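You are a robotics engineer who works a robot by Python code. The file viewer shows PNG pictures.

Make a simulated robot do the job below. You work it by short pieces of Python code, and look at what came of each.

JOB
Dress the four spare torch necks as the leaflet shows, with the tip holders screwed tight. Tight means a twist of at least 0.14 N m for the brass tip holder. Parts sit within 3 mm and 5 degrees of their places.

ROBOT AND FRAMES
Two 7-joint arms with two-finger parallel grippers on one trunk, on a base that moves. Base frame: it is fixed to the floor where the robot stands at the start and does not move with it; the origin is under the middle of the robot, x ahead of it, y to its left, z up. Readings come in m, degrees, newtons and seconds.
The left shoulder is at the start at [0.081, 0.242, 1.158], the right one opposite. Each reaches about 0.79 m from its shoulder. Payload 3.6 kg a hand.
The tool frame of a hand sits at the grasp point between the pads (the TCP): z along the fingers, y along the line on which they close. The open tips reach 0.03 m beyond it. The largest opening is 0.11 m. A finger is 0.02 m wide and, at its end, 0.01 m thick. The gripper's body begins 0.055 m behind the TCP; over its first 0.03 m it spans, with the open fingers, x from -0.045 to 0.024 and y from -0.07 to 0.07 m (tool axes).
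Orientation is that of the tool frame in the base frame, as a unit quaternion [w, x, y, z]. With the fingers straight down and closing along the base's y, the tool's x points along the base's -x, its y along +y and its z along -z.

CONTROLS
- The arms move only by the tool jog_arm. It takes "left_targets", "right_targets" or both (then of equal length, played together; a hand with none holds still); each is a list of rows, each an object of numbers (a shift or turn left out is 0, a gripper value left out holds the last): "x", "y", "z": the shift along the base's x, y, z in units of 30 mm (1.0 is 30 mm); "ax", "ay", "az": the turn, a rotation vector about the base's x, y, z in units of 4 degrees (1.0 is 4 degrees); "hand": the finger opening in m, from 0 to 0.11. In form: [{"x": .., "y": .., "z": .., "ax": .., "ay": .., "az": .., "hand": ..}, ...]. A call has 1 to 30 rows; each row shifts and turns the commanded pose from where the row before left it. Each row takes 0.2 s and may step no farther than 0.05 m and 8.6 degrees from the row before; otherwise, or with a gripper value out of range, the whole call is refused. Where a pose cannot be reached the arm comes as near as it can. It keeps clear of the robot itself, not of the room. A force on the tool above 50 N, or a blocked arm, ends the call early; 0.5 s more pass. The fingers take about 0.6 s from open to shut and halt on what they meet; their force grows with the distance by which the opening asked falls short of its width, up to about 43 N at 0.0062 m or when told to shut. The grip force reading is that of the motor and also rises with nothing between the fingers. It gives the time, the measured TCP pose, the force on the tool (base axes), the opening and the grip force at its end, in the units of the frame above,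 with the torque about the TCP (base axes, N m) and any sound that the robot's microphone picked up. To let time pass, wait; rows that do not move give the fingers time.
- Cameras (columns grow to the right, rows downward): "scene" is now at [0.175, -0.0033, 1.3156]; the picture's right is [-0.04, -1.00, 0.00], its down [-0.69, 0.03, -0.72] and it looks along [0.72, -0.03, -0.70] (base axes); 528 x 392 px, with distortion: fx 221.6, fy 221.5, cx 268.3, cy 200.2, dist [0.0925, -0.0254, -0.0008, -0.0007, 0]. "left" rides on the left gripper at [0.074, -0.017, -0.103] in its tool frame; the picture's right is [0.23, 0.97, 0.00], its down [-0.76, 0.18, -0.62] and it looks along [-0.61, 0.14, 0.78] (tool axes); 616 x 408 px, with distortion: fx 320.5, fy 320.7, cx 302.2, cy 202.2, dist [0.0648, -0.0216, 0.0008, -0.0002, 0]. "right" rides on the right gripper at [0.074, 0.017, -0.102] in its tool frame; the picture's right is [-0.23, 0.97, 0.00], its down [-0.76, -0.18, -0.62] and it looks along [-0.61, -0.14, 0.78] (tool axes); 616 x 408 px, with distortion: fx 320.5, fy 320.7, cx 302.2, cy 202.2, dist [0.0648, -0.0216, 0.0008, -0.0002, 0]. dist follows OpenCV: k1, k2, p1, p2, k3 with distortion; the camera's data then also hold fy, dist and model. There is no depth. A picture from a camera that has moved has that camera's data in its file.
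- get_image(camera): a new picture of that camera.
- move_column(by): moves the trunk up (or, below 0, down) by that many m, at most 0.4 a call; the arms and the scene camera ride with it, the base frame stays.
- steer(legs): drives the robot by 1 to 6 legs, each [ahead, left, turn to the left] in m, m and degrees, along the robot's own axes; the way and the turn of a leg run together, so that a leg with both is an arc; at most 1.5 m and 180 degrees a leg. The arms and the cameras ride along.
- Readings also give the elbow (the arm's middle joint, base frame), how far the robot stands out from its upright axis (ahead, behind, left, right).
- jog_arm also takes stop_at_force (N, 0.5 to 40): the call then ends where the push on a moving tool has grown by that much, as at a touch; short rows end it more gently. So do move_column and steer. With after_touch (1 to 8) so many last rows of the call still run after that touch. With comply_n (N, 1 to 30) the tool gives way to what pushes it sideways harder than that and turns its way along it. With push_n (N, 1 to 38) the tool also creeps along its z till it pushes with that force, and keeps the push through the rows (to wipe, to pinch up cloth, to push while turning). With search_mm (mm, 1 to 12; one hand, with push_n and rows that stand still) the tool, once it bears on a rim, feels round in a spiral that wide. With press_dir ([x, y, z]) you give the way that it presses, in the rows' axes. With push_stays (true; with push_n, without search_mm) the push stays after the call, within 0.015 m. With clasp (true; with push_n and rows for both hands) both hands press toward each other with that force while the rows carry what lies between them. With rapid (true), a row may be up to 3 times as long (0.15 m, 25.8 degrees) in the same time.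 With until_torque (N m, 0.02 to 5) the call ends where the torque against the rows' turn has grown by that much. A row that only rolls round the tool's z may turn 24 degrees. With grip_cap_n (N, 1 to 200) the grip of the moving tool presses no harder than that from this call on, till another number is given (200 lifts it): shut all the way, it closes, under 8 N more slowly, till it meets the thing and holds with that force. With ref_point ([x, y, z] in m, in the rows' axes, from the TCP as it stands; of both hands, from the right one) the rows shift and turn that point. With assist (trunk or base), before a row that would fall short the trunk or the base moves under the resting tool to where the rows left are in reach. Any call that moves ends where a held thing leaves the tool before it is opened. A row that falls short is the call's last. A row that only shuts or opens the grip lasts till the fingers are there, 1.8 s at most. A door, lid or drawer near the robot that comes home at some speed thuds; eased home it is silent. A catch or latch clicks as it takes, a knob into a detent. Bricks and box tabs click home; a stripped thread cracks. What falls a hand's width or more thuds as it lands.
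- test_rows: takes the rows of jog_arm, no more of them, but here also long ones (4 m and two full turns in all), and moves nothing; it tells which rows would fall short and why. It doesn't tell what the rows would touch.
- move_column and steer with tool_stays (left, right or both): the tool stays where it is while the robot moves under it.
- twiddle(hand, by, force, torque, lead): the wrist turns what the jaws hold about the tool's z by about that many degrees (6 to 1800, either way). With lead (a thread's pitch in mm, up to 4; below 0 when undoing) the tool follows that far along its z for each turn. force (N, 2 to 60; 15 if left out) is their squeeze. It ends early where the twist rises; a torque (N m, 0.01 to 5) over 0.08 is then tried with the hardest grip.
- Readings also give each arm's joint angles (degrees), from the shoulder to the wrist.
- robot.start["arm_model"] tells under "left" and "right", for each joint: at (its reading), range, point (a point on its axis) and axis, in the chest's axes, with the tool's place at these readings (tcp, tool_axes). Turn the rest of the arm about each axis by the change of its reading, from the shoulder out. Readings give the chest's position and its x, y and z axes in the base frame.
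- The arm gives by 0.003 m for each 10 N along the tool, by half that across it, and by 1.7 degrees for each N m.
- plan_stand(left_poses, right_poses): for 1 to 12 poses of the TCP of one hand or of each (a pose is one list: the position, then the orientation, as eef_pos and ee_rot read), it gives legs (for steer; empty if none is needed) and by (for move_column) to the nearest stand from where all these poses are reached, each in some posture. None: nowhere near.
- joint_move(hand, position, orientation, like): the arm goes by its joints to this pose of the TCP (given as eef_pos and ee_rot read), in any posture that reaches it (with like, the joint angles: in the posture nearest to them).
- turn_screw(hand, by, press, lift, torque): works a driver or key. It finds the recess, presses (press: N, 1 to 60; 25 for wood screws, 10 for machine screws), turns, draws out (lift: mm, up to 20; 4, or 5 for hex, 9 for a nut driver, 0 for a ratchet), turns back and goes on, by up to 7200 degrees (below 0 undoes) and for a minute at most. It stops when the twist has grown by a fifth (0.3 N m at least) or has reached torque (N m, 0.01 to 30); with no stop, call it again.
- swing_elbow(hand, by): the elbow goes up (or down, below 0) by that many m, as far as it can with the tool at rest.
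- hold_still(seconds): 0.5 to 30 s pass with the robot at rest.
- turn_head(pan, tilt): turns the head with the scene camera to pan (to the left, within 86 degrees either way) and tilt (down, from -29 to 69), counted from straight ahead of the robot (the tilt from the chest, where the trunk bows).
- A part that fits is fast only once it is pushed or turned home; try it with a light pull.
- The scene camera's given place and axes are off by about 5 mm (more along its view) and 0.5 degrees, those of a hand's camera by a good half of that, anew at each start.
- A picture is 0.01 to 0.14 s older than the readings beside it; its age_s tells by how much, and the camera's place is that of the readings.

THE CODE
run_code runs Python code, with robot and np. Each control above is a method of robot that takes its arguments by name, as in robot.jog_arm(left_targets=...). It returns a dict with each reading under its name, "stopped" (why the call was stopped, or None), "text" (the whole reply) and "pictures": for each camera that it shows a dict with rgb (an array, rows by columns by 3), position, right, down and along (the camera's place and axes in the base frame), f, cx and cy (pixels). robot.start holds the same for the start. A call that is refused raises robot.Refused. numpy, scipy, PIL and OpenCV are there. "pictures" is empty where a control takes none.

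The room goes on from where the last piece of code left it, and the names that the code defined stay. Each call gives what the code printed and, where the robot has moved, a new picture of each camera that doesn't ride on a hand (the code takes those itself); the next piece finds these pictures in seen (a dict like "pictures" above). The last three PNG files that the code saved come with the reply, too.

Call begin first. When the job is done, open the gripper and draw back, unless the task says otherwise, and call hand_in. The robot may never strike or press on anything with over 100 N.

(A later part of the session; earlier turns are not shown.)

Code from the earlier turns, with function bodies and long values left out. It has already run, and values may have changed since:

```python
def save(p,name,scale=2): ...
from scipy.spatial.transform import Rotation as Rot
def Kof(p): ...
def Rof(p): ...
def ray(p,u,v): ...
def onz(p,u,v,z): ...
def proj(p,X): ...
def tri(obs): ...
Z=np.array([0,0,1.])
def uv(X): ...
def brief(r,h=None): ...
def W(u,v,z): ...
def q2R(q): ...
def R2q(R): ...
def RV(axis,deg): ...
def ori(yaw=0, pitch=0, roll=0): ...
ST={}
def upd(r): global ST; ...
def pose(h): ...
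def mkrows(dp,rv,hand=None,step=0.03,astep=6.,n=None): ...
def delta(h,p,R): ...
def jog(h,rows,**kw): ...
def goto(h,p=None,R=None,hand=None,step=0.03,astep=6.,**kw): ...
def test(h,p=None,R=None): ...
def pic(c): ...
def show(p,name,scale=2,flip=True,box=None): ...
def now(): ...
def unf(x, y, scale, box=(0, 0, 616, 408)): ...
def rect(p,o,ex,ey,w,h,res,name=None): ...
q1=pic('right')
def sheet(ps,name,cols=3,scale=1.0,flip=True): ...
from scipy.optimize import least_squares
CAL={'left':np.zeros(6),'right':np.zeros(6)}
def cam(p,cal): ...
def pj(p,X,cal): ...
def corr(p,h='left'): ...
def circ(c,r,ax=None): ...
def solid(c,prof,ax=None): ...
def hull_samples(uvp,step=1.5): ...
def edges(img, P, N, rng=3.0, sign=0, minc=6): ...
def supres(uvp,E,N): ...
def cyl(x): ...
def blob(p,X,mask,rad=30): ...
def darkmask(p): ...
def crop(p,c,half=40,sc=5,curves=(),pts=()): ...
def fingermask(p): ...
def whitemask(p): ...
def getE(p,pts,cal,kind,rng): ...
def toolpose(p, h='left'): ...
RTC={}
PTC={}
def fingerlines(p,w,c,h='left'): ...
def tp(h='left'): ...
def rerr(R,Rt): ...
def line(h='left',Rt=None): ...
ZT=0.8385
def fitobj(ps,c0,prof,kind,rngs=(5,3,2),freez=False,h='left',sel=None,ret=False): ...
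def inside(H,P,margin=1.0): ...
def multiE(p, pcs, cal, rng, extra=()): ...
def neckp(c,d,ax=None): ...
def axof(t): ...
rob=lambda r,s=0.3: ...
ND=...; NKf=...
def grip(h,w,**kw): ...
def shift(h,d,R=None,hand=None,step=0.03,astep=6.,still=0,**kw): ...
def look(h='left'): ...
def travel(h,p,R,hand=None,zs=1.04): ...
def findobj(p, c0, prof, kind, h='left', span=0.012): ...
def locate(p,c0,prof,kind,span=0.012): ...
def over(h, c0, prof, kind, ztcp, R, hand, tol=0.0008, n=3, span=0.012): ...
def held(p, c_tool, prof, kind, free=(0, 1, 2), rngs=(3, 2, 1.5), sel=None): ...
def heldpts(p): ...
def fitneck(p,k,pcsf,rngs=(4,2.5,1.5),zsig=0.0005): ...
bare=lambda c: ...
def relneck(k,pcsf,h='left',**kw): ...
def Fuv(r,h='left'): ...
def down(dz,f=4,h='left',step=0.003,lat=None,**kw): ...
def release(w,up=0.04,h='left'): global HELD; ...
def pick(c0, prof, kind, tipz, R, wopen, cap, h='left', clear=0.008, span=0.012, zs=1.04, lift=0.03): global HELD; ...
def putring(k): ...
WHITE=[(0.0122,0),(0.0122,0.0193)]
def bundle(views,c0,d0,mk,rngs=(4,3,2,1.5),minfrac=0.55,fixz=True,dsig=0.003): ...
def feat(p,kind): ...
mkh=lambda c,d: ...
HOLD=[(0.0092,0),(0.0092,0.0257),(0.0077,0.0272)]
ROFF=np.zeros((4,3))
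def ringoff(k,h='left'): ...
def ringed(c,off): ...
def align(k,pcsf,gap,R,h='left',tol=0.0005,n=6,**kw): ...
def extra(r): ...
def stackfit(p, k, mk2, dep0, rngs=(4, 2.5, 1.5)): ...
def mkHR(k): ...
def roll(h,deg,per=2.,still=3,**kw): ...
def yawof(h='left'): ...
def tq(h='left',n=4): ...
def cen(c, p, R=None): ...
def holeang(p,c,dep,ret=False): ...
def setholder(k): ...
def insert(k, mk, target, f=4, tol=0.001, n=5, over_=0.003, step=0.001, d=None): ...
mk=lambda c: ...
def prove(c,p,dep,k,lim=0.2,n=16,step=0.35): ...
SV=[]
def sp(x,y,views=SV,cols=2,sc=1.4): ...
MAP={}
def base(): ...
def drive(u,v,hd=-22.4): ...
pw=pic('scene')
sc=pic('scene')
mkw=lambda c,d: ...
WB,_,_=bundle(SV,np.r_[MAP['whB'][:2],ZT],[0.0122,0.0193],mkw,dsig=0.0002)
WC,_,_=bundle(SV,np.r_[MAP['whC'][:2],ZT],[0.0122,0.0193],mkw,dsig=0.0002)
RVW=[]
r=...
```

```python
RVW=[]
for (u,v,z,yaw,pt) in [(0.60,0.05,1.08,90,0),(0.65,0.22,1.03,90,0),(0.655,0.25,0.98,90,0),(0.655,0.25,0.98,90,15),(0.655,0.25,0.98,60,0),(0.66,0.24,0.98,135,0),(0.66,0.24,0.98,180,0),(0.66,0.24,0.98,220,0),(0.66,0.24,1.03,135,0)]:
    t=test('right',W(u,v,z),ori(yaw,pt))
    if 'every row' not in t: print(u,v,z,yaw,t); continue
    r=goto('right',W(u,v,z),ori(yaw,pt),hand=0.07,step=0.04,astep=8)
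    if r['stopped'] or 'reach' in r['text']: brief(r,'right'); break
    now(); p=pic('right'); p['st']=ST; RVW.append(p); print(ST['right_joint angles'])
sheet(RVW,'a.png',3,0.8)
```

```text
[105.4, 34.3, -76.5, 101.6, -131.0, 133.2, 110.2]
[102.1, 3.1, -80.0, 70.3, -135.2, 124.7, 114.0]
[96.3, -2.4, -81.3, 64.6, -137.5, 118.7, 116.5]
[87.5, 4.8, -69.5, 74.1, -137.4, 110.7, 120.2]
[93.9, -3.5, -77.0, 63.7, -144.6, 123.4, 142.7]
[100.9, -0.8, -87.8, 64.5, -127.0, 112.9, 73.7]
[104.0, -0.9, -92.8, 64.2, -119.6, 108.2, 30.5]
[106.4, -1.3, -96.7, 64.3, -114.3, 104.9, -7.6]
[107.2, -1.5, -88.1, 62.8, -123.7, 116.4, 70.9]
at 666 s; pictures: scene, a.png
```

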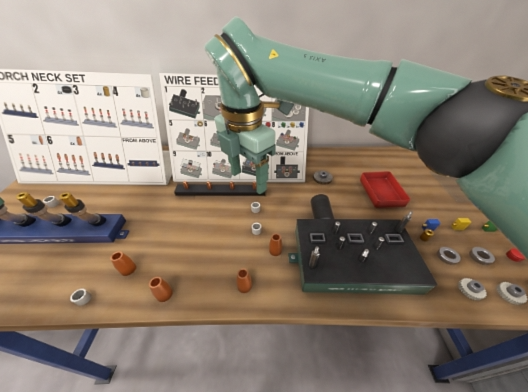

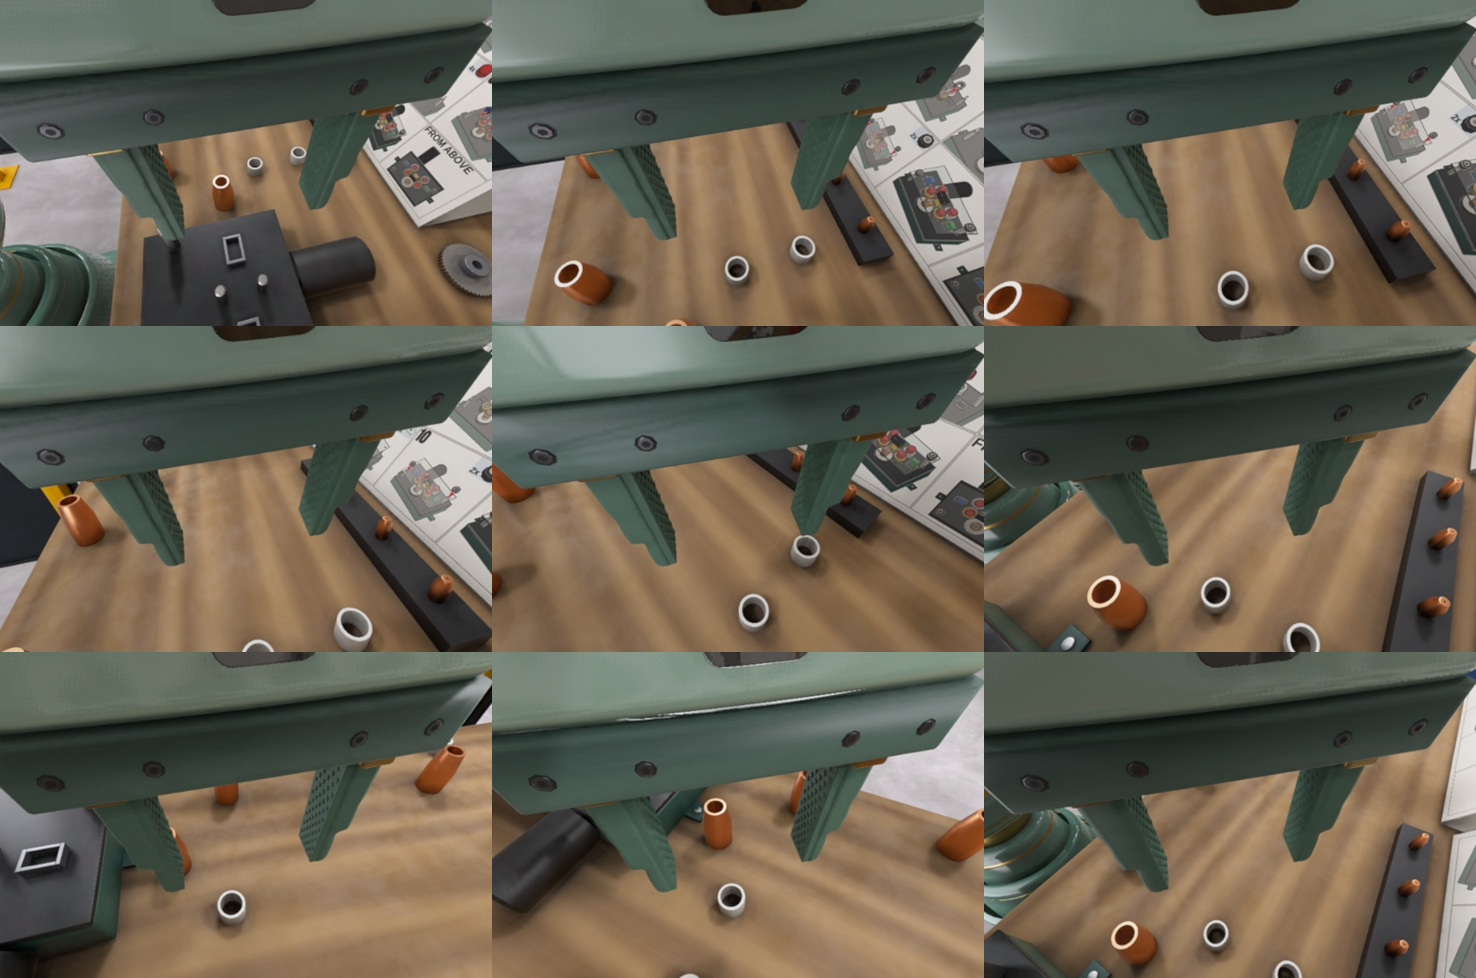

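```python
a=[];b=[]
for p in RVW:
    t=np.array(p['st']['right_eef_pos']); R=q2R(p['st']['right_ee_rot']); a.append(R.T@(p['position']-t)); b.append(Rot.from_matrix(R.T@Rof(p)).as_quat())
print(np.mean(a,0),Rot.from_quat(np.array(b)).mean().as_matrix())
Mx=np.diag([1,-1,1.]); PTC['right']=Mx@PTC['left']; RTC['right']=Mx@RTC['left']@np.diag([-1,1,1.]); print(PTC['right'],RTC['right'])
def rp(x,y): return sp(x,y,RVW,3,0.8)
def sp2(x,y,views,cols,sc):
    w,h=int(616*sc),int(408*sc); i=int(x//w)+cols*int(y//h); return i,np.array(unf(x%w,y%h,sc))
man=[(WB,(254,162)),(WC,(298,152)),(WB,(737,267)),(WC,(803,247)),(WB,(1233,286)),(WC,(1318,258)),(WC,(353,622)),(WB,(753,608)),(WC,(805,547)),(WB,(1215,591)),(WB,(231,904)),(WB,(731,896)),(WB,(1216,933))]
ob=[(c,*sp2(*q,RVW,3,0.8)) for c,q in man]
s=least_squares(lambda y:np.r_[np.concatenate([pj(RVW[i],c+0.0193*Z,y)[0]-q for c,i,q in ob]),y[:3]/0.004,y[3:]/0.006],np.zeros(6),x_scale=0.001); calr=s.x; print(calr,np.std(s.fun))
nu=np.zeros((len(RVW),3))
for rng in (3,2,1.5):
    obs=[]
    for c,i,q in ob:
        g=getE(RVW[i],solid(c,WHITE),calr+np.r_[nu[i],0,0,0],'white',rng)
        if g is not None and g[2]>0.6: obs.append((c,i,g[0],g[1]))
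    def res(y):
        n=y[6:].reshape(-1,3); r=np.concatenate([supres(pj(RVW[i],solid(c,WHITE),y[:6]+np.r_[n[i],0,0,0]),E,N) for c,i,E,N in obs])
        return np.r_[rob(r,0.5)/0.8,y[:3]/0.004,y[3:6]/0.005,n.ravel()/0.0006]
    s=least_squares(res,np.r_[calr,nu.ravel()],x_scale=0.001,max_nfev=10); calr=s.x[:6]; nu=s.x[6:].reshape(-1,3); print(len(obs),calr[:3]*1000,np.degrees(calr[3:]),np.std(s.fun),nu.std(0)*1000)
CAL['right']=calr
p=RVW[2]; sheet([crop(p,(305,185),110,4,fingerlines(p,0.07,calr,'right'))],'a.png',1)
```

```text
[ 0.0736  0.0167 -0.1018] [[-0.2267 -0.7615 -0.6073]
 [ 0.974  -0.1768 -0.1418]
 [ 0.0006 -0.6236  0.7817]]
[ 0.0737  0.0171 -0.1022] [[-0.2273 -0.7613 -0.6072]
 [ 0.9738 -0.1779 -0.1415]
 [-0.0003 -0.6235  0.7819]]
[-0.003   0.0024 -0.0016  0.0061 -0.0014  0.    ] 1.0611061555542987
13 [-2.8147  2.8039 -0.4311] [ 0.4395  0.1007 -0.07  ] 0.42551185824690696 [0.526  0.6385 0.326 ]
13 [-2.5402  2.2279 -0.0236] [ 0.3545  0.0368 -0.0807] 0.33932684827231824 [0.5547 0.6357 0.3992]
13 [-2.5427  2.1758 -0.0049] [ 0.3453  0.0354 -0.0769] 0.30846979502212596 [0.558  0.6441 0.4031]
at 666 s; pictures: a.png
```

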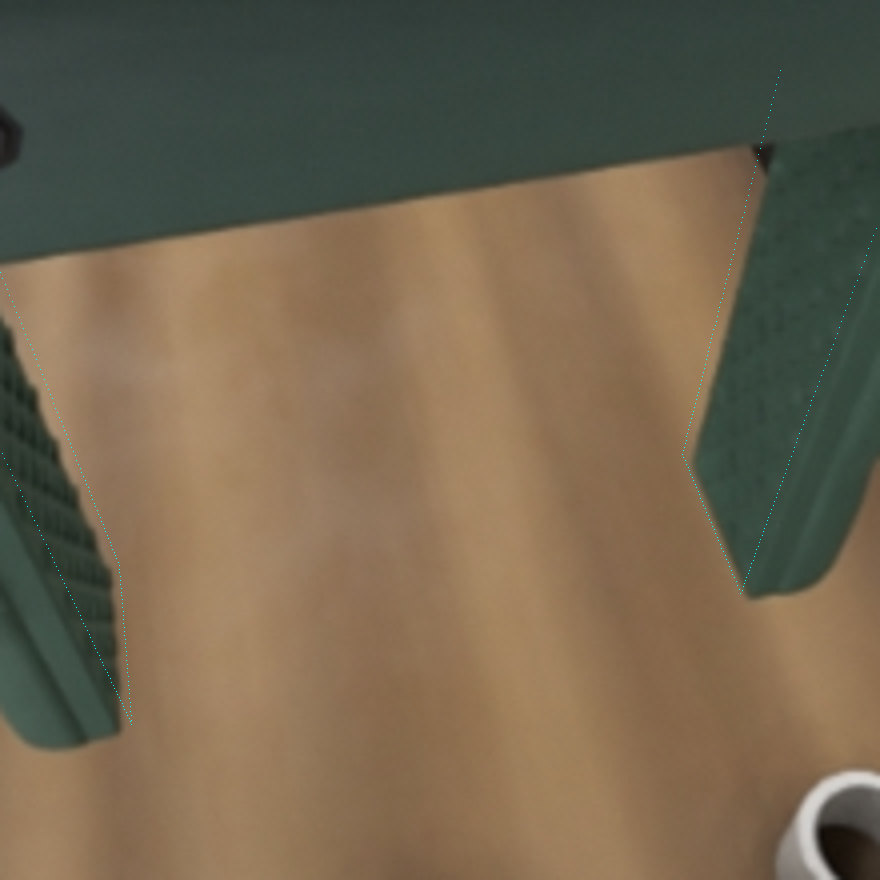

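```python
cq=corr(q1,'right'); BD=onz(cq,*unf(651,565,2),ZT+0.027)-0.027*Z; print(uv(BD))
for n,(x,y,z) in dict(blueFL=(661,536,0),pin=(643,512,0.015),blueFR=(712,526,0),ring=(751,694,0.01),feedBR=(461,534,0.04)).items(): print(n,uv(onz(cq,*unf(x,y,2),ZT+z)))
r=goto('right',W(0.63,0.0,1.06),ori(125),step=0.04,astep=8)
r=goto('right',np.r_[BD[:2],1.03],ori(125),hand=0.038,step=0.04,astep=8); brief(r,'right')
r=goto('right',np.r_[BD[:2],0.96],ori(125),stop_at_force=6)
p=look('right'); show(p,'a.png',2)
print(test('right',BD+0.04*Z,ori(125)))
```

```text
[ 0.6325 -0.1918  0.8385]
blueFL [ 0.6569 -0.2037  0.8385]
pin [ 0.6625 -0.1964  0.8535]
blueFR [ 0.6566 -0.2277  0.8385]
ring [ 0.5828 -0.2176  0.8485]
feedBR [ 0.6556 -0.1223  0.8785]
t=669.7 stop=None
 right: pos=[ 0.5079 -0.4184  1.0297] q=[ 0.002  0.779 -0.628 -0.002] F=[ 0.4 -0.2 -0.5] T=[ 0.03  0.05 -0.01] w=0.0382 gf=0.0 J=[111.5, 63.1, -93.6, 93.3, -124.8, 119.0, 45.5]
 right joints allow a turn about the tool's z of: [150.0, -220.0]
every row is in reach
at 673 s; pictures: scene, a.png
```

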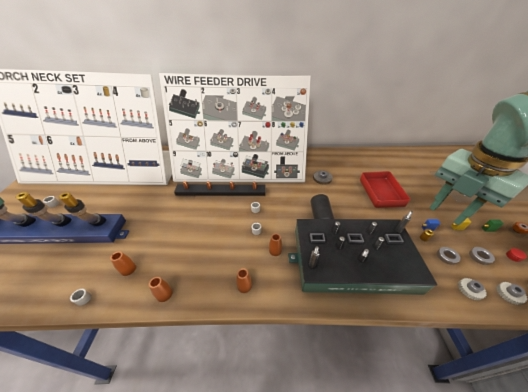

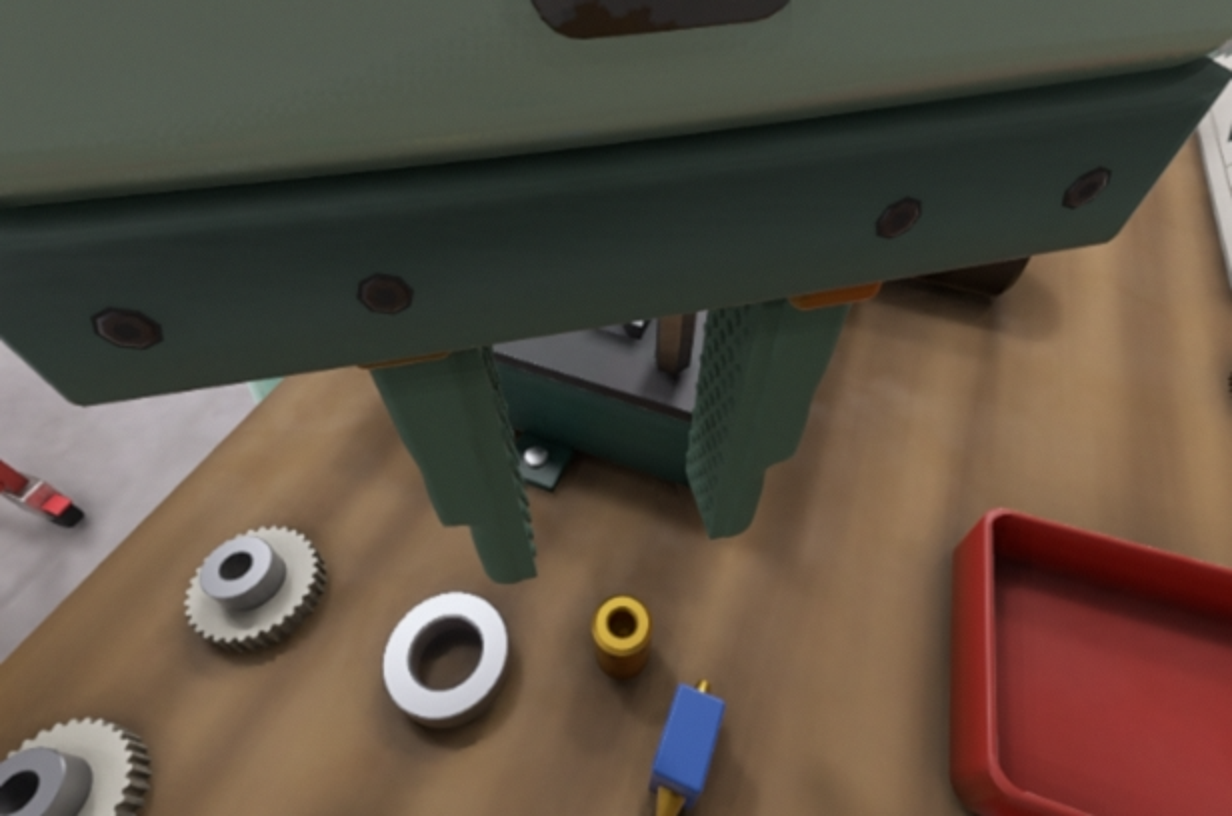

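```python
v=pick(BD,HOLD,'brass',0.012,ori(125),0.036,20,h='right',zs=0.955); sheet(v,'a.png',2,0.8)
SPOT=W(0.60,0.32,ZT)
r=goto('right',np.r_[pose('right')[0][:2],1.04]); brief(r,'right')
print(test('right',SPOT+0.2*Z,ori(125))); print(test('right',SPOT+0.04*Z,ori(125)))
```

```text
off [  3.1   0.8 -10.3] res 0.3 tilt [-0.31 -0.09 -0.34]
  off [-0.3 -1.1  0.6] res 0.32 tilt [0.34 0.06 0.19]
  at grip [ -0.9   1.3 -44.1] 0.21
  at grip [  0.3  -1.1 -42.7] 0.47
  grip w 0.0182 f 17.6 F [-0.2 -0.   0.1]
  held [ 1.2  0.  42.7] [ 2.4  0.4 40.2] 0.17 [ 1.8  0.3 41.5] 0.29 w 0.0182
t=681.4 stop=None
 right: pos=[ 0.5131 -0.4204  1.0375] q=[-0.001  0.78  -0.625 -0.001] F=[ 0.2 -0.1 -1.2] T=[-0.02 -0.05  0.  ] w=0.0182 gf=17.4 J=[111.1, 62.2, -91.7, 91.2, -126.0, 121.1, 42.9]
 right joints allow a turn about the tool's z of: [150.0, -220.0]
every row is in reach
every row is in reach
at 681 s; pictures: scene, a.png
```

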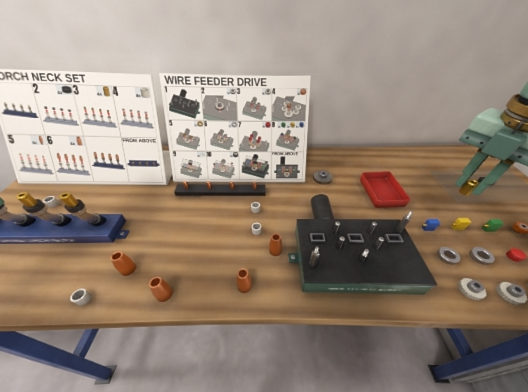

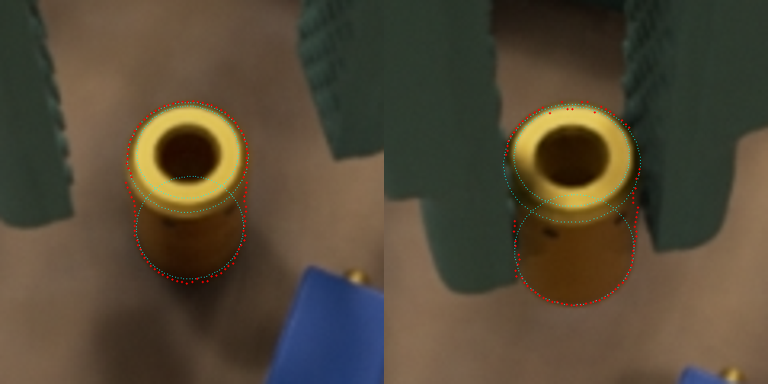

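```python
travel('right',SPOT+Z*(0.0427+0.012),ori(125),zs=1.035)
p=look('right'); print(rerr(p['R'],ori(125)))
r=down(0.016,f=2.5,h='right',step=0.001)
if r['stopped']:
    r=grip('right',0.022); r=grip('right',0.036); HELD={}
    p=look('right'); c,e=locate(p,SPOT,HOLD,'brass',0.005); print(uv(c),e); sheet([p['vis']],'a.png',1)
    r=shift('right',0.05*Z,step=0.015,stop_at_force=6)
    r=goto('right',np.r_[SPOT[:2],1.06]); r=goto('right',W(0.50,-0.02,1.15),ori(125),step=0.04); brief(r,'right')
```

```text
[-0.1021  0.053   0.0392]
  down 16.0 stop: stopped in row 16 (right hand): the force on the tool changed by as much as was asked; the commanded pose now lies on the row's line, as far along as the tool got F [-0.7 -0.2 -0.2] z 0.8813 w 0.0182 []
[0.6015 0.3199 0.8382] 0.2137954372102513
t=697.9 stop=None
 right: pos=[ 0.4565 -0.2108  1.1489] q=[ 0.     0.777 -0.629 -0.001] F=[ 0.  -0.2 -0.7] T=[0.02 0.   0.  ] w=0.0361 gf=0.0 J=[121.9, 51.7, -78.3, 119.8, -114.4, 136.7, 77.8]
 right joints allow a turn about the tool's z of: [110.0, -250.0]
at 698 s; pictures: scene, a.png
```

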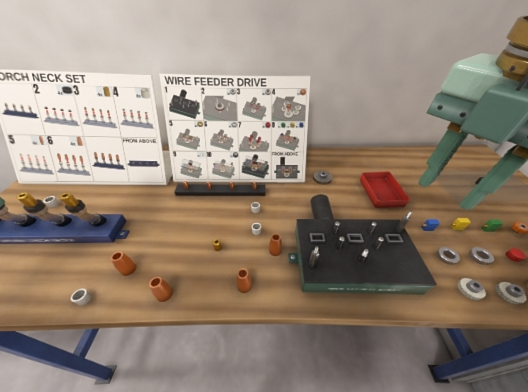

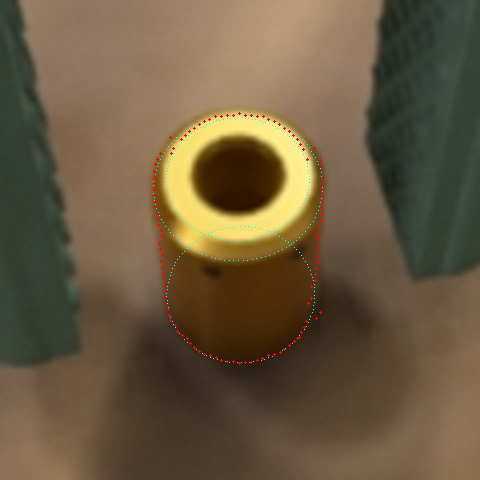

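```python
drive(0.145,0.28)
v=pick(np.r_[c[:2],ZT],HOLD,'brass',0.009,ori(0),0.04,20,zs=1.06)
r=goto('left',np.r_[pose('left')[0][:2],1.06])
def setholder(k):
    travel('left',NKf[k]+Z*(HELD['c'][2]+0.028),ori(),zs=1.06)
    v0=ringoff(k); mk=lambda c:ringed(c,ROFF[k])
    d,p=align(k,mk,0.003,ori(),tol=0.0006); v1=p['vis']
    r=down(0.014,f=4,step=0.001); d,p=relneck(k,mk)
    return d,[v0,v1,p['vis']]
k=1; d,v2=setholder(k); sheet(v+v2,'a.png',5,0.7)
```

```text
base (array([0.1416, 0.2762]), -21.9) None 
  off [ -4.2   4.  -13.2] res 0.12 tilt [ 0.09 -0.08 -0.21]
  off [-0.8 -0.9  0.1] res 0.2 tilt [ 0.09 -0.   -0.25]
  at grip [ -0.3  -1.9 -40. ] 0.19
  at grip [ -0.2   0.4 -39.9] 0.23
  grip w 0.0185 f 17.0 F [ 0.2  0.1 -0.1]
  held [ 0.2  0.  39.9] [ 0.1 -0.3 39.6] 0.14 [ 0.1 -0.3 39.8] 0.15 w 0.0185
  ring offset [ 0.36 -0.1   0.  ] [19, 89] 0.15
  neck-part [ -0.66   0.36 -29.08] res 0.1 108 tilt [ 0.37 -0.28] map [-0.7  0.9 -0.9]
  neck-part [ 1.36 -2.01 -1.38] res 0.16 65 tilt [ 0.16 -0.13] map [-1.1 -1.3 -0.9]
  neck-part [-0.16  0.24 -2.1 ] res 0.18 71 tilt [ 0.36 -0.13] map [-0.4  0.4  0.5]
  down 14.0 stop: stopped in row 12 (left hand): the force on the tool changed by as much as was asked; the commanded pose now lies on the row's line, as far along as the tool got F [-2.2 -0.8  0.8] z 0.9944 w 0.0185 []
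  neck-part [0.21 0.01 6.76] res 0.13 56 tilt [ 0.32 -0.04] map [-1.  -0.6  0.1]
at 722 s; pictures: scene, a.png
```

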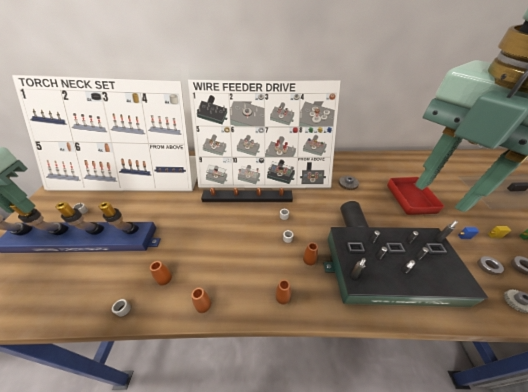

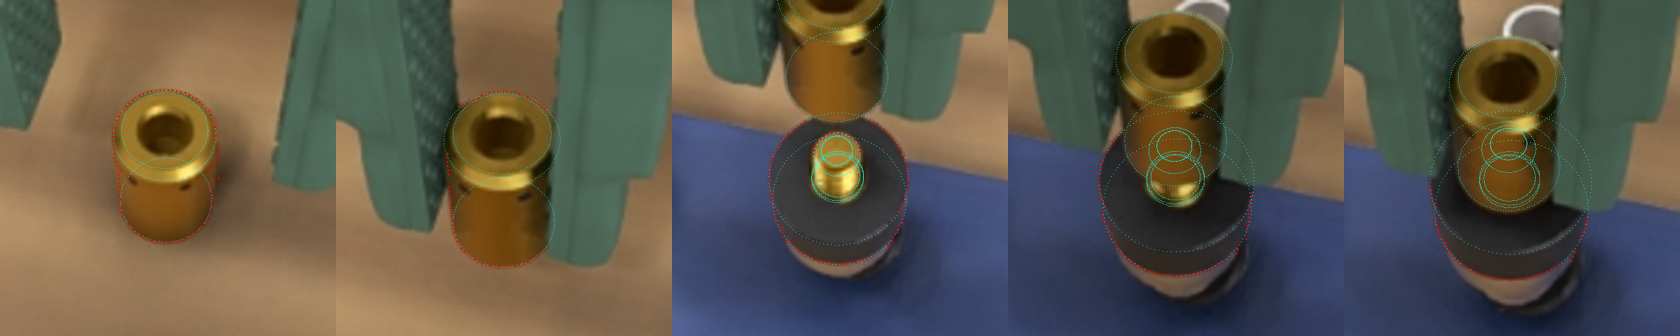

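```python
HELD={}
r=upd(robot.twiddle(hand='left',by=1500,force=28,torque=0.2,lead=1.7)); brief(r,'left')
p=look(); c,dep=stackfit(p,k,mkHR(k),0.0125); sheet([p['vis']],'a.png',1)
if r['stopped'] and dep>0.012: print(prove(c,p,dep,k))
```

```text
t=790.4 stop=the twist at the wrist rose to the torque asked for
 left: pos=[0.8847 0.4689 0.9889] q=[-0.002  0.544  0.839 -0.001] F=[ 0.7 -0.2 -1.1] T=[0.   0.01 0.  ] w=0.0296 gf=0.0 J=[84.9, 69.4, -66.2, 83.0, 126.5, -123.2, 11.4]
 fingers rolled: 1103.0 | strokes: 9 | stopped: the twist at the wrist rose to the torque asked for
  depth 12.17 res 0.35 [96, 76] neck-tip [-0.3 -0.2  1.7] tilt [ -0.1   0.2 -43.2]
  twist [0.21] hole 53.3 53.8 w 0.0174 42.9
True
at 792 s; pictures: scene, a.png
```

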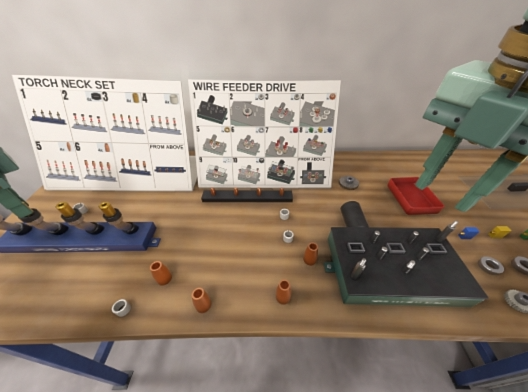

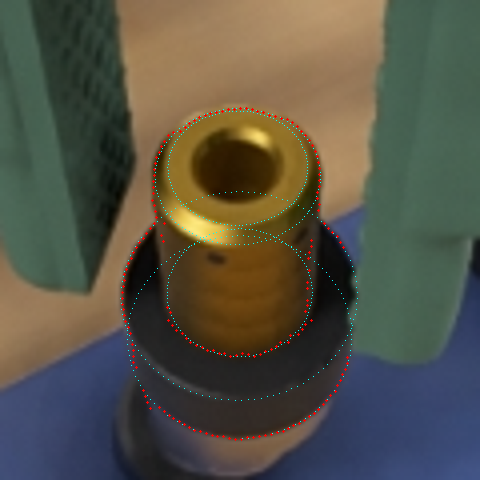

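```python
release(0.034,0.06)
r=goto('left',W(0.60,0.77,1.06),ori(0),hand=0.11)
HV=[]
for (u,v,z,pt) in [(0.585,0.80,1.02,35),(0.585,0.65,1.02,35)]:
    r=goto('left',W(u,v,z),ori(0,pt)); 
    if r['stopped'] or 'reach' in r['text']: brief(r,'left')
    HV.append(look())
sheet(HV,'a.png',2,1.3)
vs=[]
for k,i in [(0,0),(1,0),(2,1),(3,1)]:
    p=HV[i]; c,dep=stackfit(p,k,mkHR(k),0.0125); vs.append(crop(p,pj(p,c-0.005*Z,CAL['left'])[0],55,4))
sheet(vs,'b.png',4)
```

```text
depth 12.49 res 0.3 [95, 74] neck-tip [ 37.7  55.  -35.1] tilt [  0.  -34.9  -0.4]
  depth 12.43 res 0.27 [98, 79] neck-tip [ 38.6 -25.5 -35.1] tilt [  0.  -34.9  -0.4]
  depth 12.66 res 0.36 [93, 74] neck-tip [ 37.2  42.5 -34. ] tilt [ -0.3 -34.9   0. ]
  depth 12.53 res 0.28 [99, 80] neck-tip [ 38.1 -37.9 -34.1] tilt [ -0.3 -34.9   0. ]
at 801 s; pictures: scene, a.png, b.png
```

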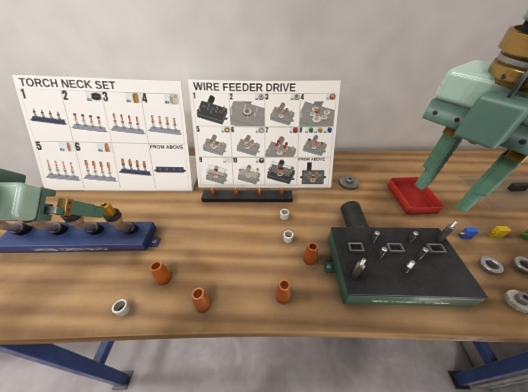

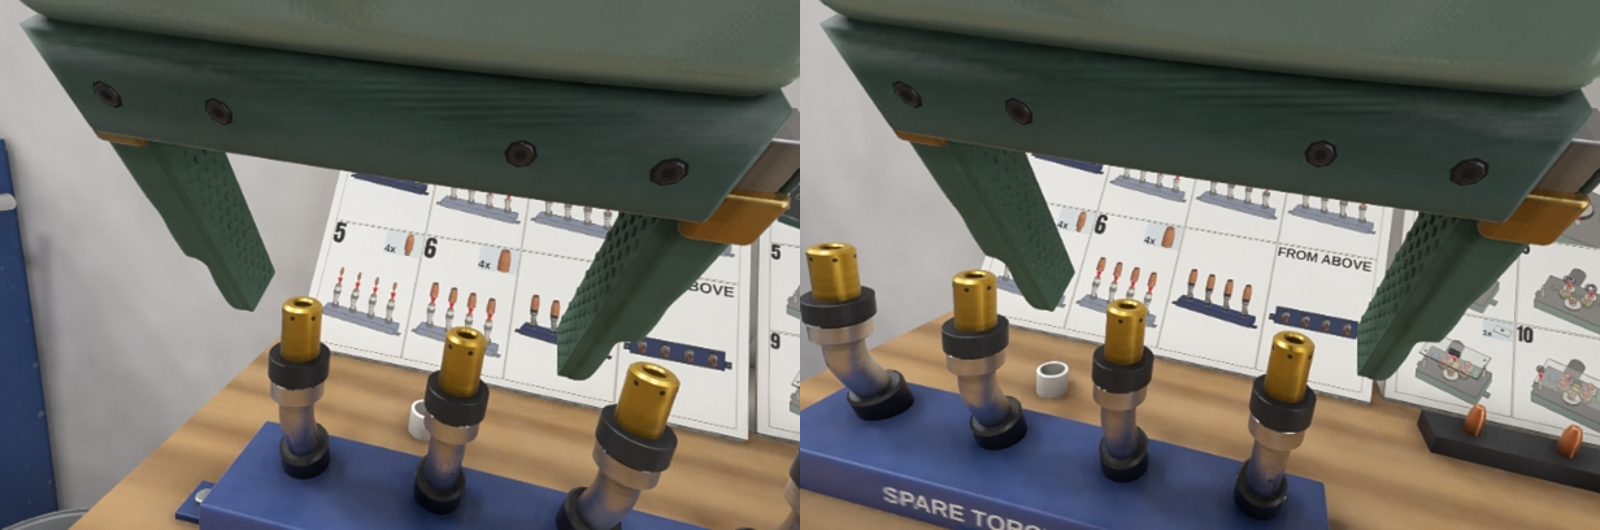

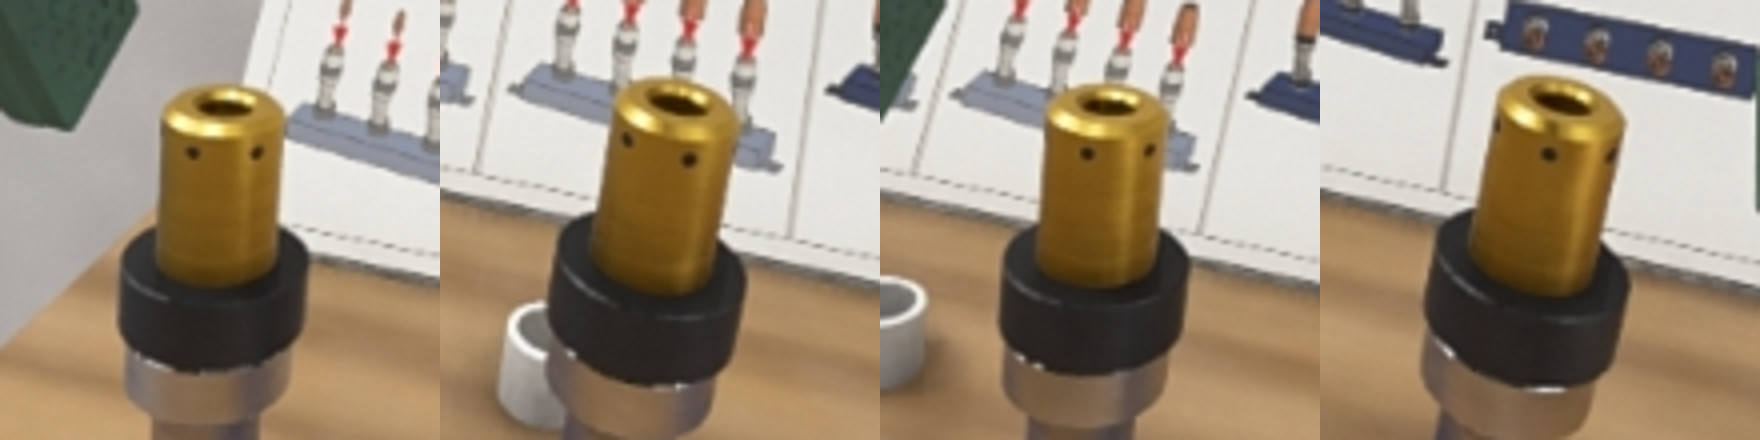

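```python
HTOP=0.0272-0.0125
r=goto('left',W(0.585,0.62,1.07),ori(0,0),hand=0.045)
v=pick(WB,WHITE,'white',0.005,ori(0),0.045,10,zs=1.06); sheet(v,'a.png',2)
```

```text
off [  0.2  -1.2 -11.3] res 0.16 tilt [ 0.14 -0.18  0.32]
  off [ 0.3 -0.6 -0.9] res 0.13 tilt [ 0.1  -0.12  0.43]
  at grip [ -0.4   1.4 -34.2] 0.12
  at grip [ -0.3  -0.8 -35.2] 0.1
  grip w 0.0237 f 10.8 F [-0.1  0.2 -0.3]
  held [ 0.4  0.  35.2] [ 0.2 -0.2 34.6] 0.07 [-0.  -0.2 34.9] 0.09 w 0.0236
at 816 s; pictures: scene, a.png
```

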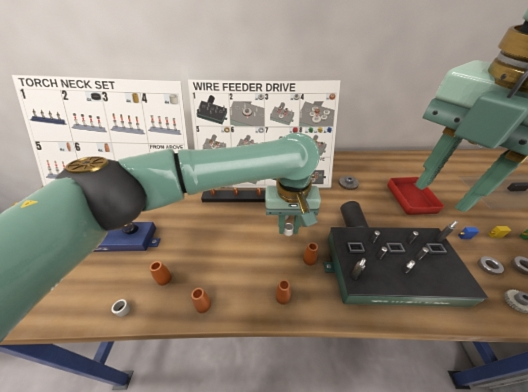

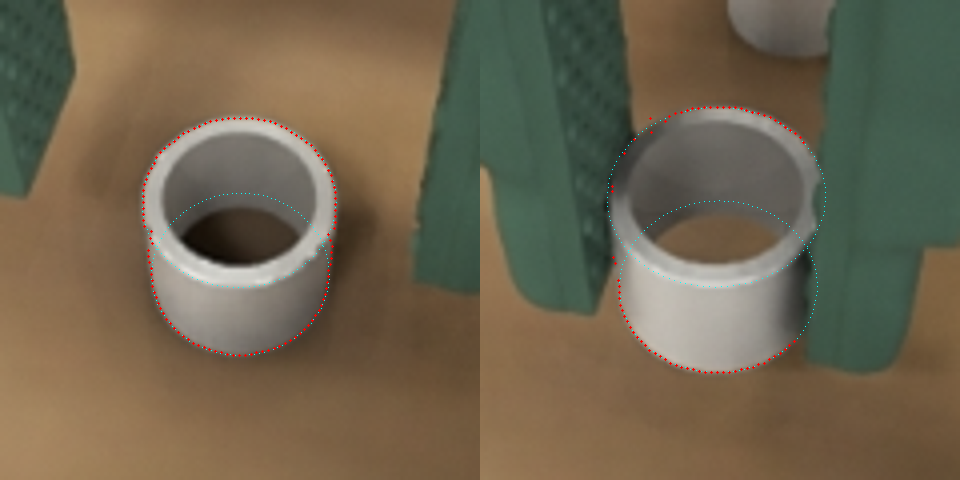

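```python
HOLD2=[(0.0093,0),(0.0093,0.0257),(0.0078,0.0272)]
def holdered(c,off):
    return [(solid(c-0.0125*Z,HOLD2),'col',[]),(solid(c+off,[(0.015,-ND[4]),(0.015,-ND[4]+0.011)]),'col',[0])]
def ringoff2(k,mkf,h='left'):
    p=look(h); cal=CAL[h]; z0=NKf[k][2]+p['dz']; off=ROFF[k].copy(); ex=[pj(p,heldpts(p),cal)] if HELD else []
    c,e,n=fitneck(p,k,lambda c:mkf(c,off))
    for rng in (2,1.5):
        g=multiE(p,mkf(c,off),cal,rng,ex)
        def res(y):
            pc=mkf(y[:3],np.r_[y[3:],0]); r=np.concatenate([supres(pj(p,pc[j][0],cal),E,N) for j,E,N,_ in g]); return np.r_[rob(r,0.5)/0.8,(y[2]-z0)/0.0005]
        s=least_squares(res,np.r_[c,off[:2]],x_scale=0.001); c=s.x[:3]; off=np.r_[s.x[3:],0]
    print('  ring offset',(uv(ROFF[k])*1000).round(2),'->',(uv(off)*1000).round(2),[len(a[1]) for a in g],np.median(np.abs(s.fun)).round(2)); ROFF[k]=off
    return crop(p,pj(p,c,cal)[0],60,4,[pj(p,q[0],cal) for q in mkf(c,off)]+ex,[a[1] for a in g])
def putwhite(k):
    travel('left',NKf[k]+Z*(HELD['c'][2]+HTOP+0.034),ori(),zs=1.06)
    v0=ringoff2(k,holdered); mk=lambda c:holdered(c,ROFF[k])
    d,p=align(k,mk,HTOP+0.003,ori(),tol=0.0005); v1=p['vis']
    r=down(-d[2]-HTOP+0.006,f=3,step=0.001); d,p=relneck(k,mk)
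    return d,mk,[v0,v1,p['vis']]
k=3; d,mk,v=putwhite(k); sheet(v,'a.png',3)
```

```text
ring offset [ 0.63 -0.25  0.  ] -> [ 0.11 -0.27  0.  ] [62, 73] 0.22
  neck-part [ -0.18   0.36 -47.96] res 0.2 135 tilt [-0.21  0.27] map [-0.8 -0.8 -0.1]
  neck-part [ -0.89   0.98 -17.03] res 0.12 120 tilt [-0.19  0.31] map [0.3 0.6 0.2]
  neck-part [ -0.37   0.98 -16.23] res 0.15 119 tilt [-0.25  0.28] map [ 0.7 -0.4  0.5]
  neck-part [ -0.35   0.97 -16.21] res 0.17 119 tilt [-0.25  0.3 ] map [ 0.7 -0.4  0.5]
  neck-part [ -0.38   0.94 -16.22] res 0.16 119 tilt [-0.26  0.3 ] map [ 0.7 -0.4  0.5]
  neck-part [  0.16  -0.03 -16.02] res 0.16 114 tilt [-0.22  0.38] map [-0.9  0.9 -0.5]
  down 7.3 stop: None F [0.9 1.1 0.2] z 1.0056 w 0.0236 []
  neck-part [ 0.19  0.18 -8.57] res 0.17 104 tilt [-0.16  0.24] map [-1.7  0.5 -0.6]
at 826 s; pictures: scene, a.png
```

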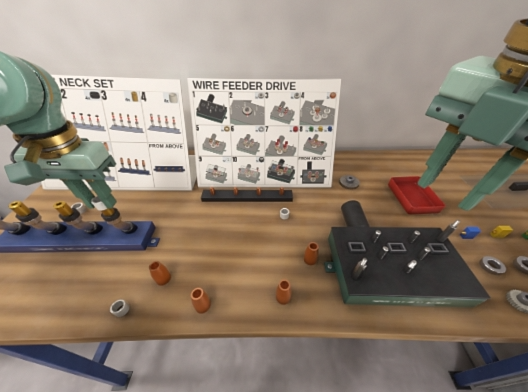

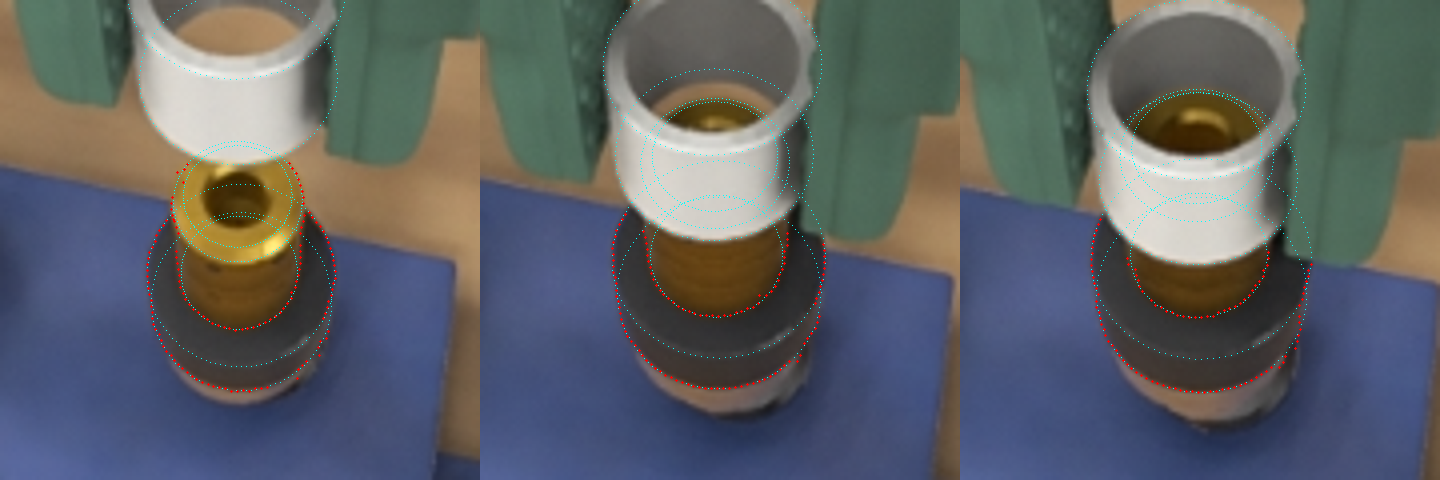

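```python
def slide(k,mk,target,d,f=4,tol=0.001,n=6,seg=0.008,step=0.0015):
    # inside a guide: go down in segments, giving way to side forces
    F=np.array(ST.get('left_mean force',[0,0,0]),float)
    for i in range(n):
        lat=np.clip(F*[1,1,0]*0.00018,-0.0008,0.0008)
        rem=target-d[2]; dz=seg if rem>seg+0.002 else rem+0.003
        r=down(dz,f=f,step=step,lat=lat); d,p=relneck(k,mk); F=np.array(now()['left_mean force'],float)
        if d[2]>target-tol and r['stopped']: break
    return d,p,r
d,p,r=slide(k,mk,0.0126,d); sheet([p['vis']],'a.png',1)
```

```text
down 8.0 stop: None F [ 0.   0.2 -0.6] z 0.9981 w 0.0236 []
  neck-part [ 0.22 -0.15 -1.1 ] res 0.1 84 tilt [-0.23  0.39] map [ 0.1 -0.2 -0.6]
  down 8.0 stop: None F [-1.5 -0.8  0.3] z 0.9899 w 0.0236 []
  neck-part [-0.18  0.04  5.56] res 0.1 59 tilt [-0.25  0.35] map [0.6 0.5 1.1]
  down 10.0 stop: stopped in row 6 (left hand): the force on the tool changed by as much as was asked; the commanded pose now lies on the row's line, as far along as the tool got F [-1.5 -0.7  0.2] z 0.9848 w 0.0236 []
  neck-part [-0.31 -0.02 11.8 ] res 0.13 62 tilt [-0.22  0.32] map [-0.1 -0.6 -0.5]
at 833 s; pictures: scene, a.png
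```

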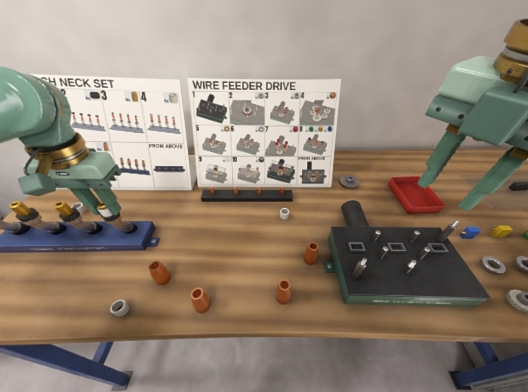

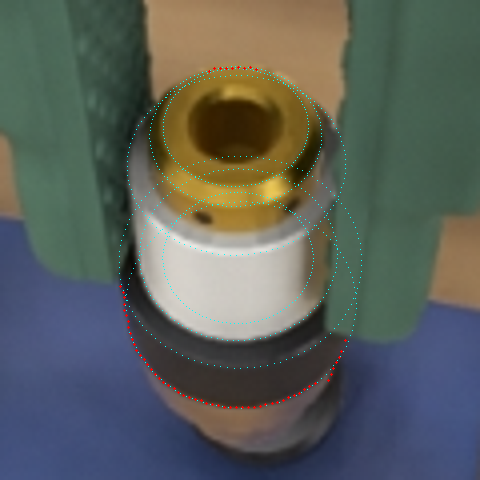

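```python
def dowhite(k):
    d,mk,v=putwhite(k)
    if d[2]<-HTOP+0.0035:
        d,p,r=insert(k,mk,-HTOP+0.005,f=3,d=d,n=3,over_=0.001)
        if d[2]<-HTOP+0.0035: sheet(v+[p['vis']],'a.png',4,0.8); raise RuntimeError('not entered')
    d,p,r=slide(k,mk,0.0126,d); v.append(p['vis'])
    if abs(d[2]-0.0126)>0.0013: sheet(v,'a.png',4,0.8); raise RuntimeError('depth')
    release(0.04,0.05); return v
release(0.04,0.05)
v=pick(WC,WHITE,'white',0.005,ori(0),0.045,10,zs=1.06)
v+=dowhite(2); sheet(v,'a.png',6,0.6)
```

```text
off [  1.   -3.5 -11.6] res 0.1 tilt [ 0.08  0.45 -0.15]
  off [-0.7  0.1  0.2] res 0.17 tilt [ 0.2  -0.09 -0.15]
  at grip [  0.6   0.9 -35.4] 0.16
  grip w 0.0234 f 10.8 F [ 0.1 -0.1  0.3]
  held [-0.6  0.  35.4] [-0.8 -0.2 36. ] 0.12 [-0.6 -0.3 35.7] 0.12 w 0.0234
  ring offset [ 0.47 -0.2   0.  ] -> [-0.04 -0.5   0.  ] [60, 69] 0.29
  neck-part [  0.51   0.14 -48.67] res 0.24 130 tilt [ 0.03 -0.  ] map [-0.2  0.2  1. ]
  neck-part [ -0.53   1.46 -17.21] res 0.18 122 tilt [-0.01  0.02] map [ 0.2 -0.4 -0. ]
  neck-part [  0.09   0.5  -17.99] res 0.2 117 tilt [-0.03 -0.02] map [ 1.3 -0.9 -0.4]
  neck-part [ -0.     0.35 -17.97] res 0.19 115 tilt [-0.03 -0.01] map [ 1.2 -1.1 -0.3]
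  down 9.3 stop: None F [ 0.8 -0.   0.3] z 1.0074 w 0.0234 []
  neck-part [ 1.1   0.14 -9.22] res 0.16 97 tilt [0.11 0.02] map [-1.7  1.2 -0.9]
  down 8.0 stop: None F [-0.4 -0.2  0.4] z 0.9991 w 0.0234 []
  neck-part [ 0.97  0.48 -1.42] res 0.14 80 tilt [0.12 0.04] map [ 0.7  1.1 -0.6]
  down 8.0 stop: None F [-0.1 -0.   0. ] z 0.9899 w 0.0234 []
  neck-part [0.52 0.33 7.63] res 0.11 53 tilt [0.04 0.01] map [-0.2 -0.8 -0.3]
  down 8.0 stop: stopped in row 6 (left hand): the force on the tool changed by as much as was asked; the commanded pose now lies on the row's line, as far along as the tool got F [-1.2  0.7  1.5] z 0.9867 w 0.0234 []
  neck-part [ 0.08  0.47 10.75] res 0.09 52 tilt [-0.04 -0.04] map [ 0.7 -1.2 -0.1]
  down 4.8 stop: stopped in row 4 (left hand): the force on the tool changed by as much as was asked; the commanded pose now lies on the row's line, as far along as the tool got F [-1.3 -0.4  1.8] z 0.9867 w 0.0234 []
  neck-part [ 0.07  0.43 10.78] res 0.06 53 tilt [-0.03 -0.06] map [ 0.7 -1.3 -0. ]
  down 4.8 stop: stopped in row 3 (left hand): the force on the tool changed by as much as was asked; the commanded pose now lies on the row's line, as far along as the tool got F [-0.4 -0.2  2.1] z 0.9867 w 0.0234 []
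  neck-part [ 0.02  0.4  10.91] res 0.09 53 tilt [ 0.06 -0.19] map [-0.7  0.7 -0.1]
  down 4.7 stop: stopped in row 3 (left hand): the force on the tool changed by as much as was asked; the commanded pose now lies on the row's line, as far along as the tool got F [-2.4 -0.2  2.3] z 0.9867 w 0.0234 []
  neck-part [ 0.04  0.41 10.89] res 0.09 52 tilt [ 0.06 -0.16] map [-0.7  0.6 -0.2]
Traceback (most recent call last):
  File "code81", line 12, in <module>
    v+=dowhite(2); sheet(v,'a.png',6,0.6)
       ~~~~~~~^^^
  File "code81", line 8, in dowhite
    if abs(d[2]-0.0126)>0.0013: sheet(v,'a.png',4,0.8); raise RuntimeError('depth')
                                                        ^^^^^^^^^^^^^^^^^^^^^^^^^^^
RuntimeError: depth
at 871 s; pictures: scene, a.png
```

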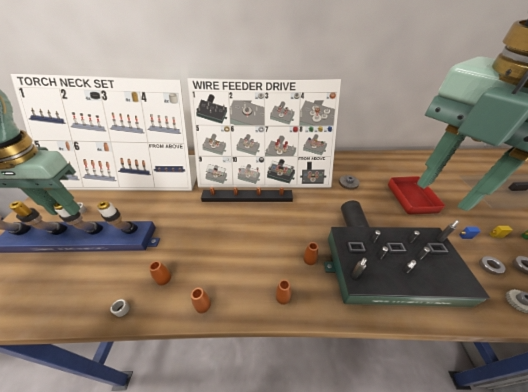

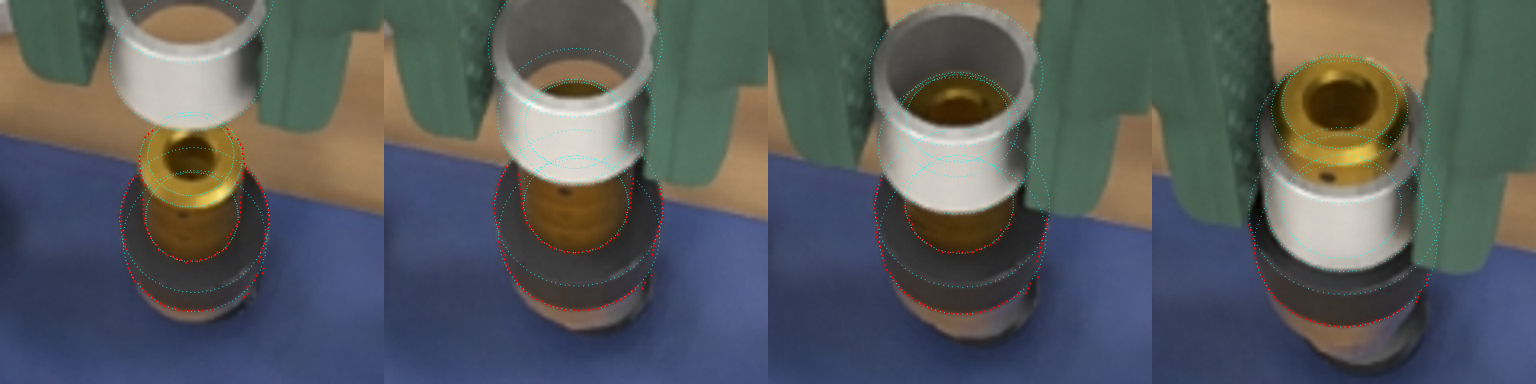

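```python
release(0.04,0.06)
r=goto('left',W(0.59,0.66,1.05),ori(0),hand=0.11); r=goto('left',W(0.585,0.65,1.02),ori(0,35))
p=look(); vs=[]
def mkW(k): return lambda c,dep:[(solid(c-dep*Z,WHITE),'col',[2]),(solid(c+ROFF[k],[(0.015,-ND[4]),(0.015,-ND[4]+0.011)]),'col',[0]),(solid(c-0.0125*Z,[(0.0093,0.019),(0.0093,0.0257),(0.0078,0.0272)]),None,[])]
for k in (2,3):
    c,dep=stackfit(p,k,mkW(k),0.012); vs+=[p['vis'],crop(p,pj(p,c,CAL['left'])[0],60,4)]
sheet(vs,'a.png',4,0.9)
```

```text
depth 11.5 res 0.31 [67, 66] neck-tip [ 39.   44.7 -34.1] tilt [ -0.2 -34.9  -0.2]
  depth 11.63 res 0.17 [69, 72] neck-tip [ 39.9 -35.4 -34.3] tilt [ -0.2 -34.9  -0.2]
at 876 s; pictures: scene, a.png
```

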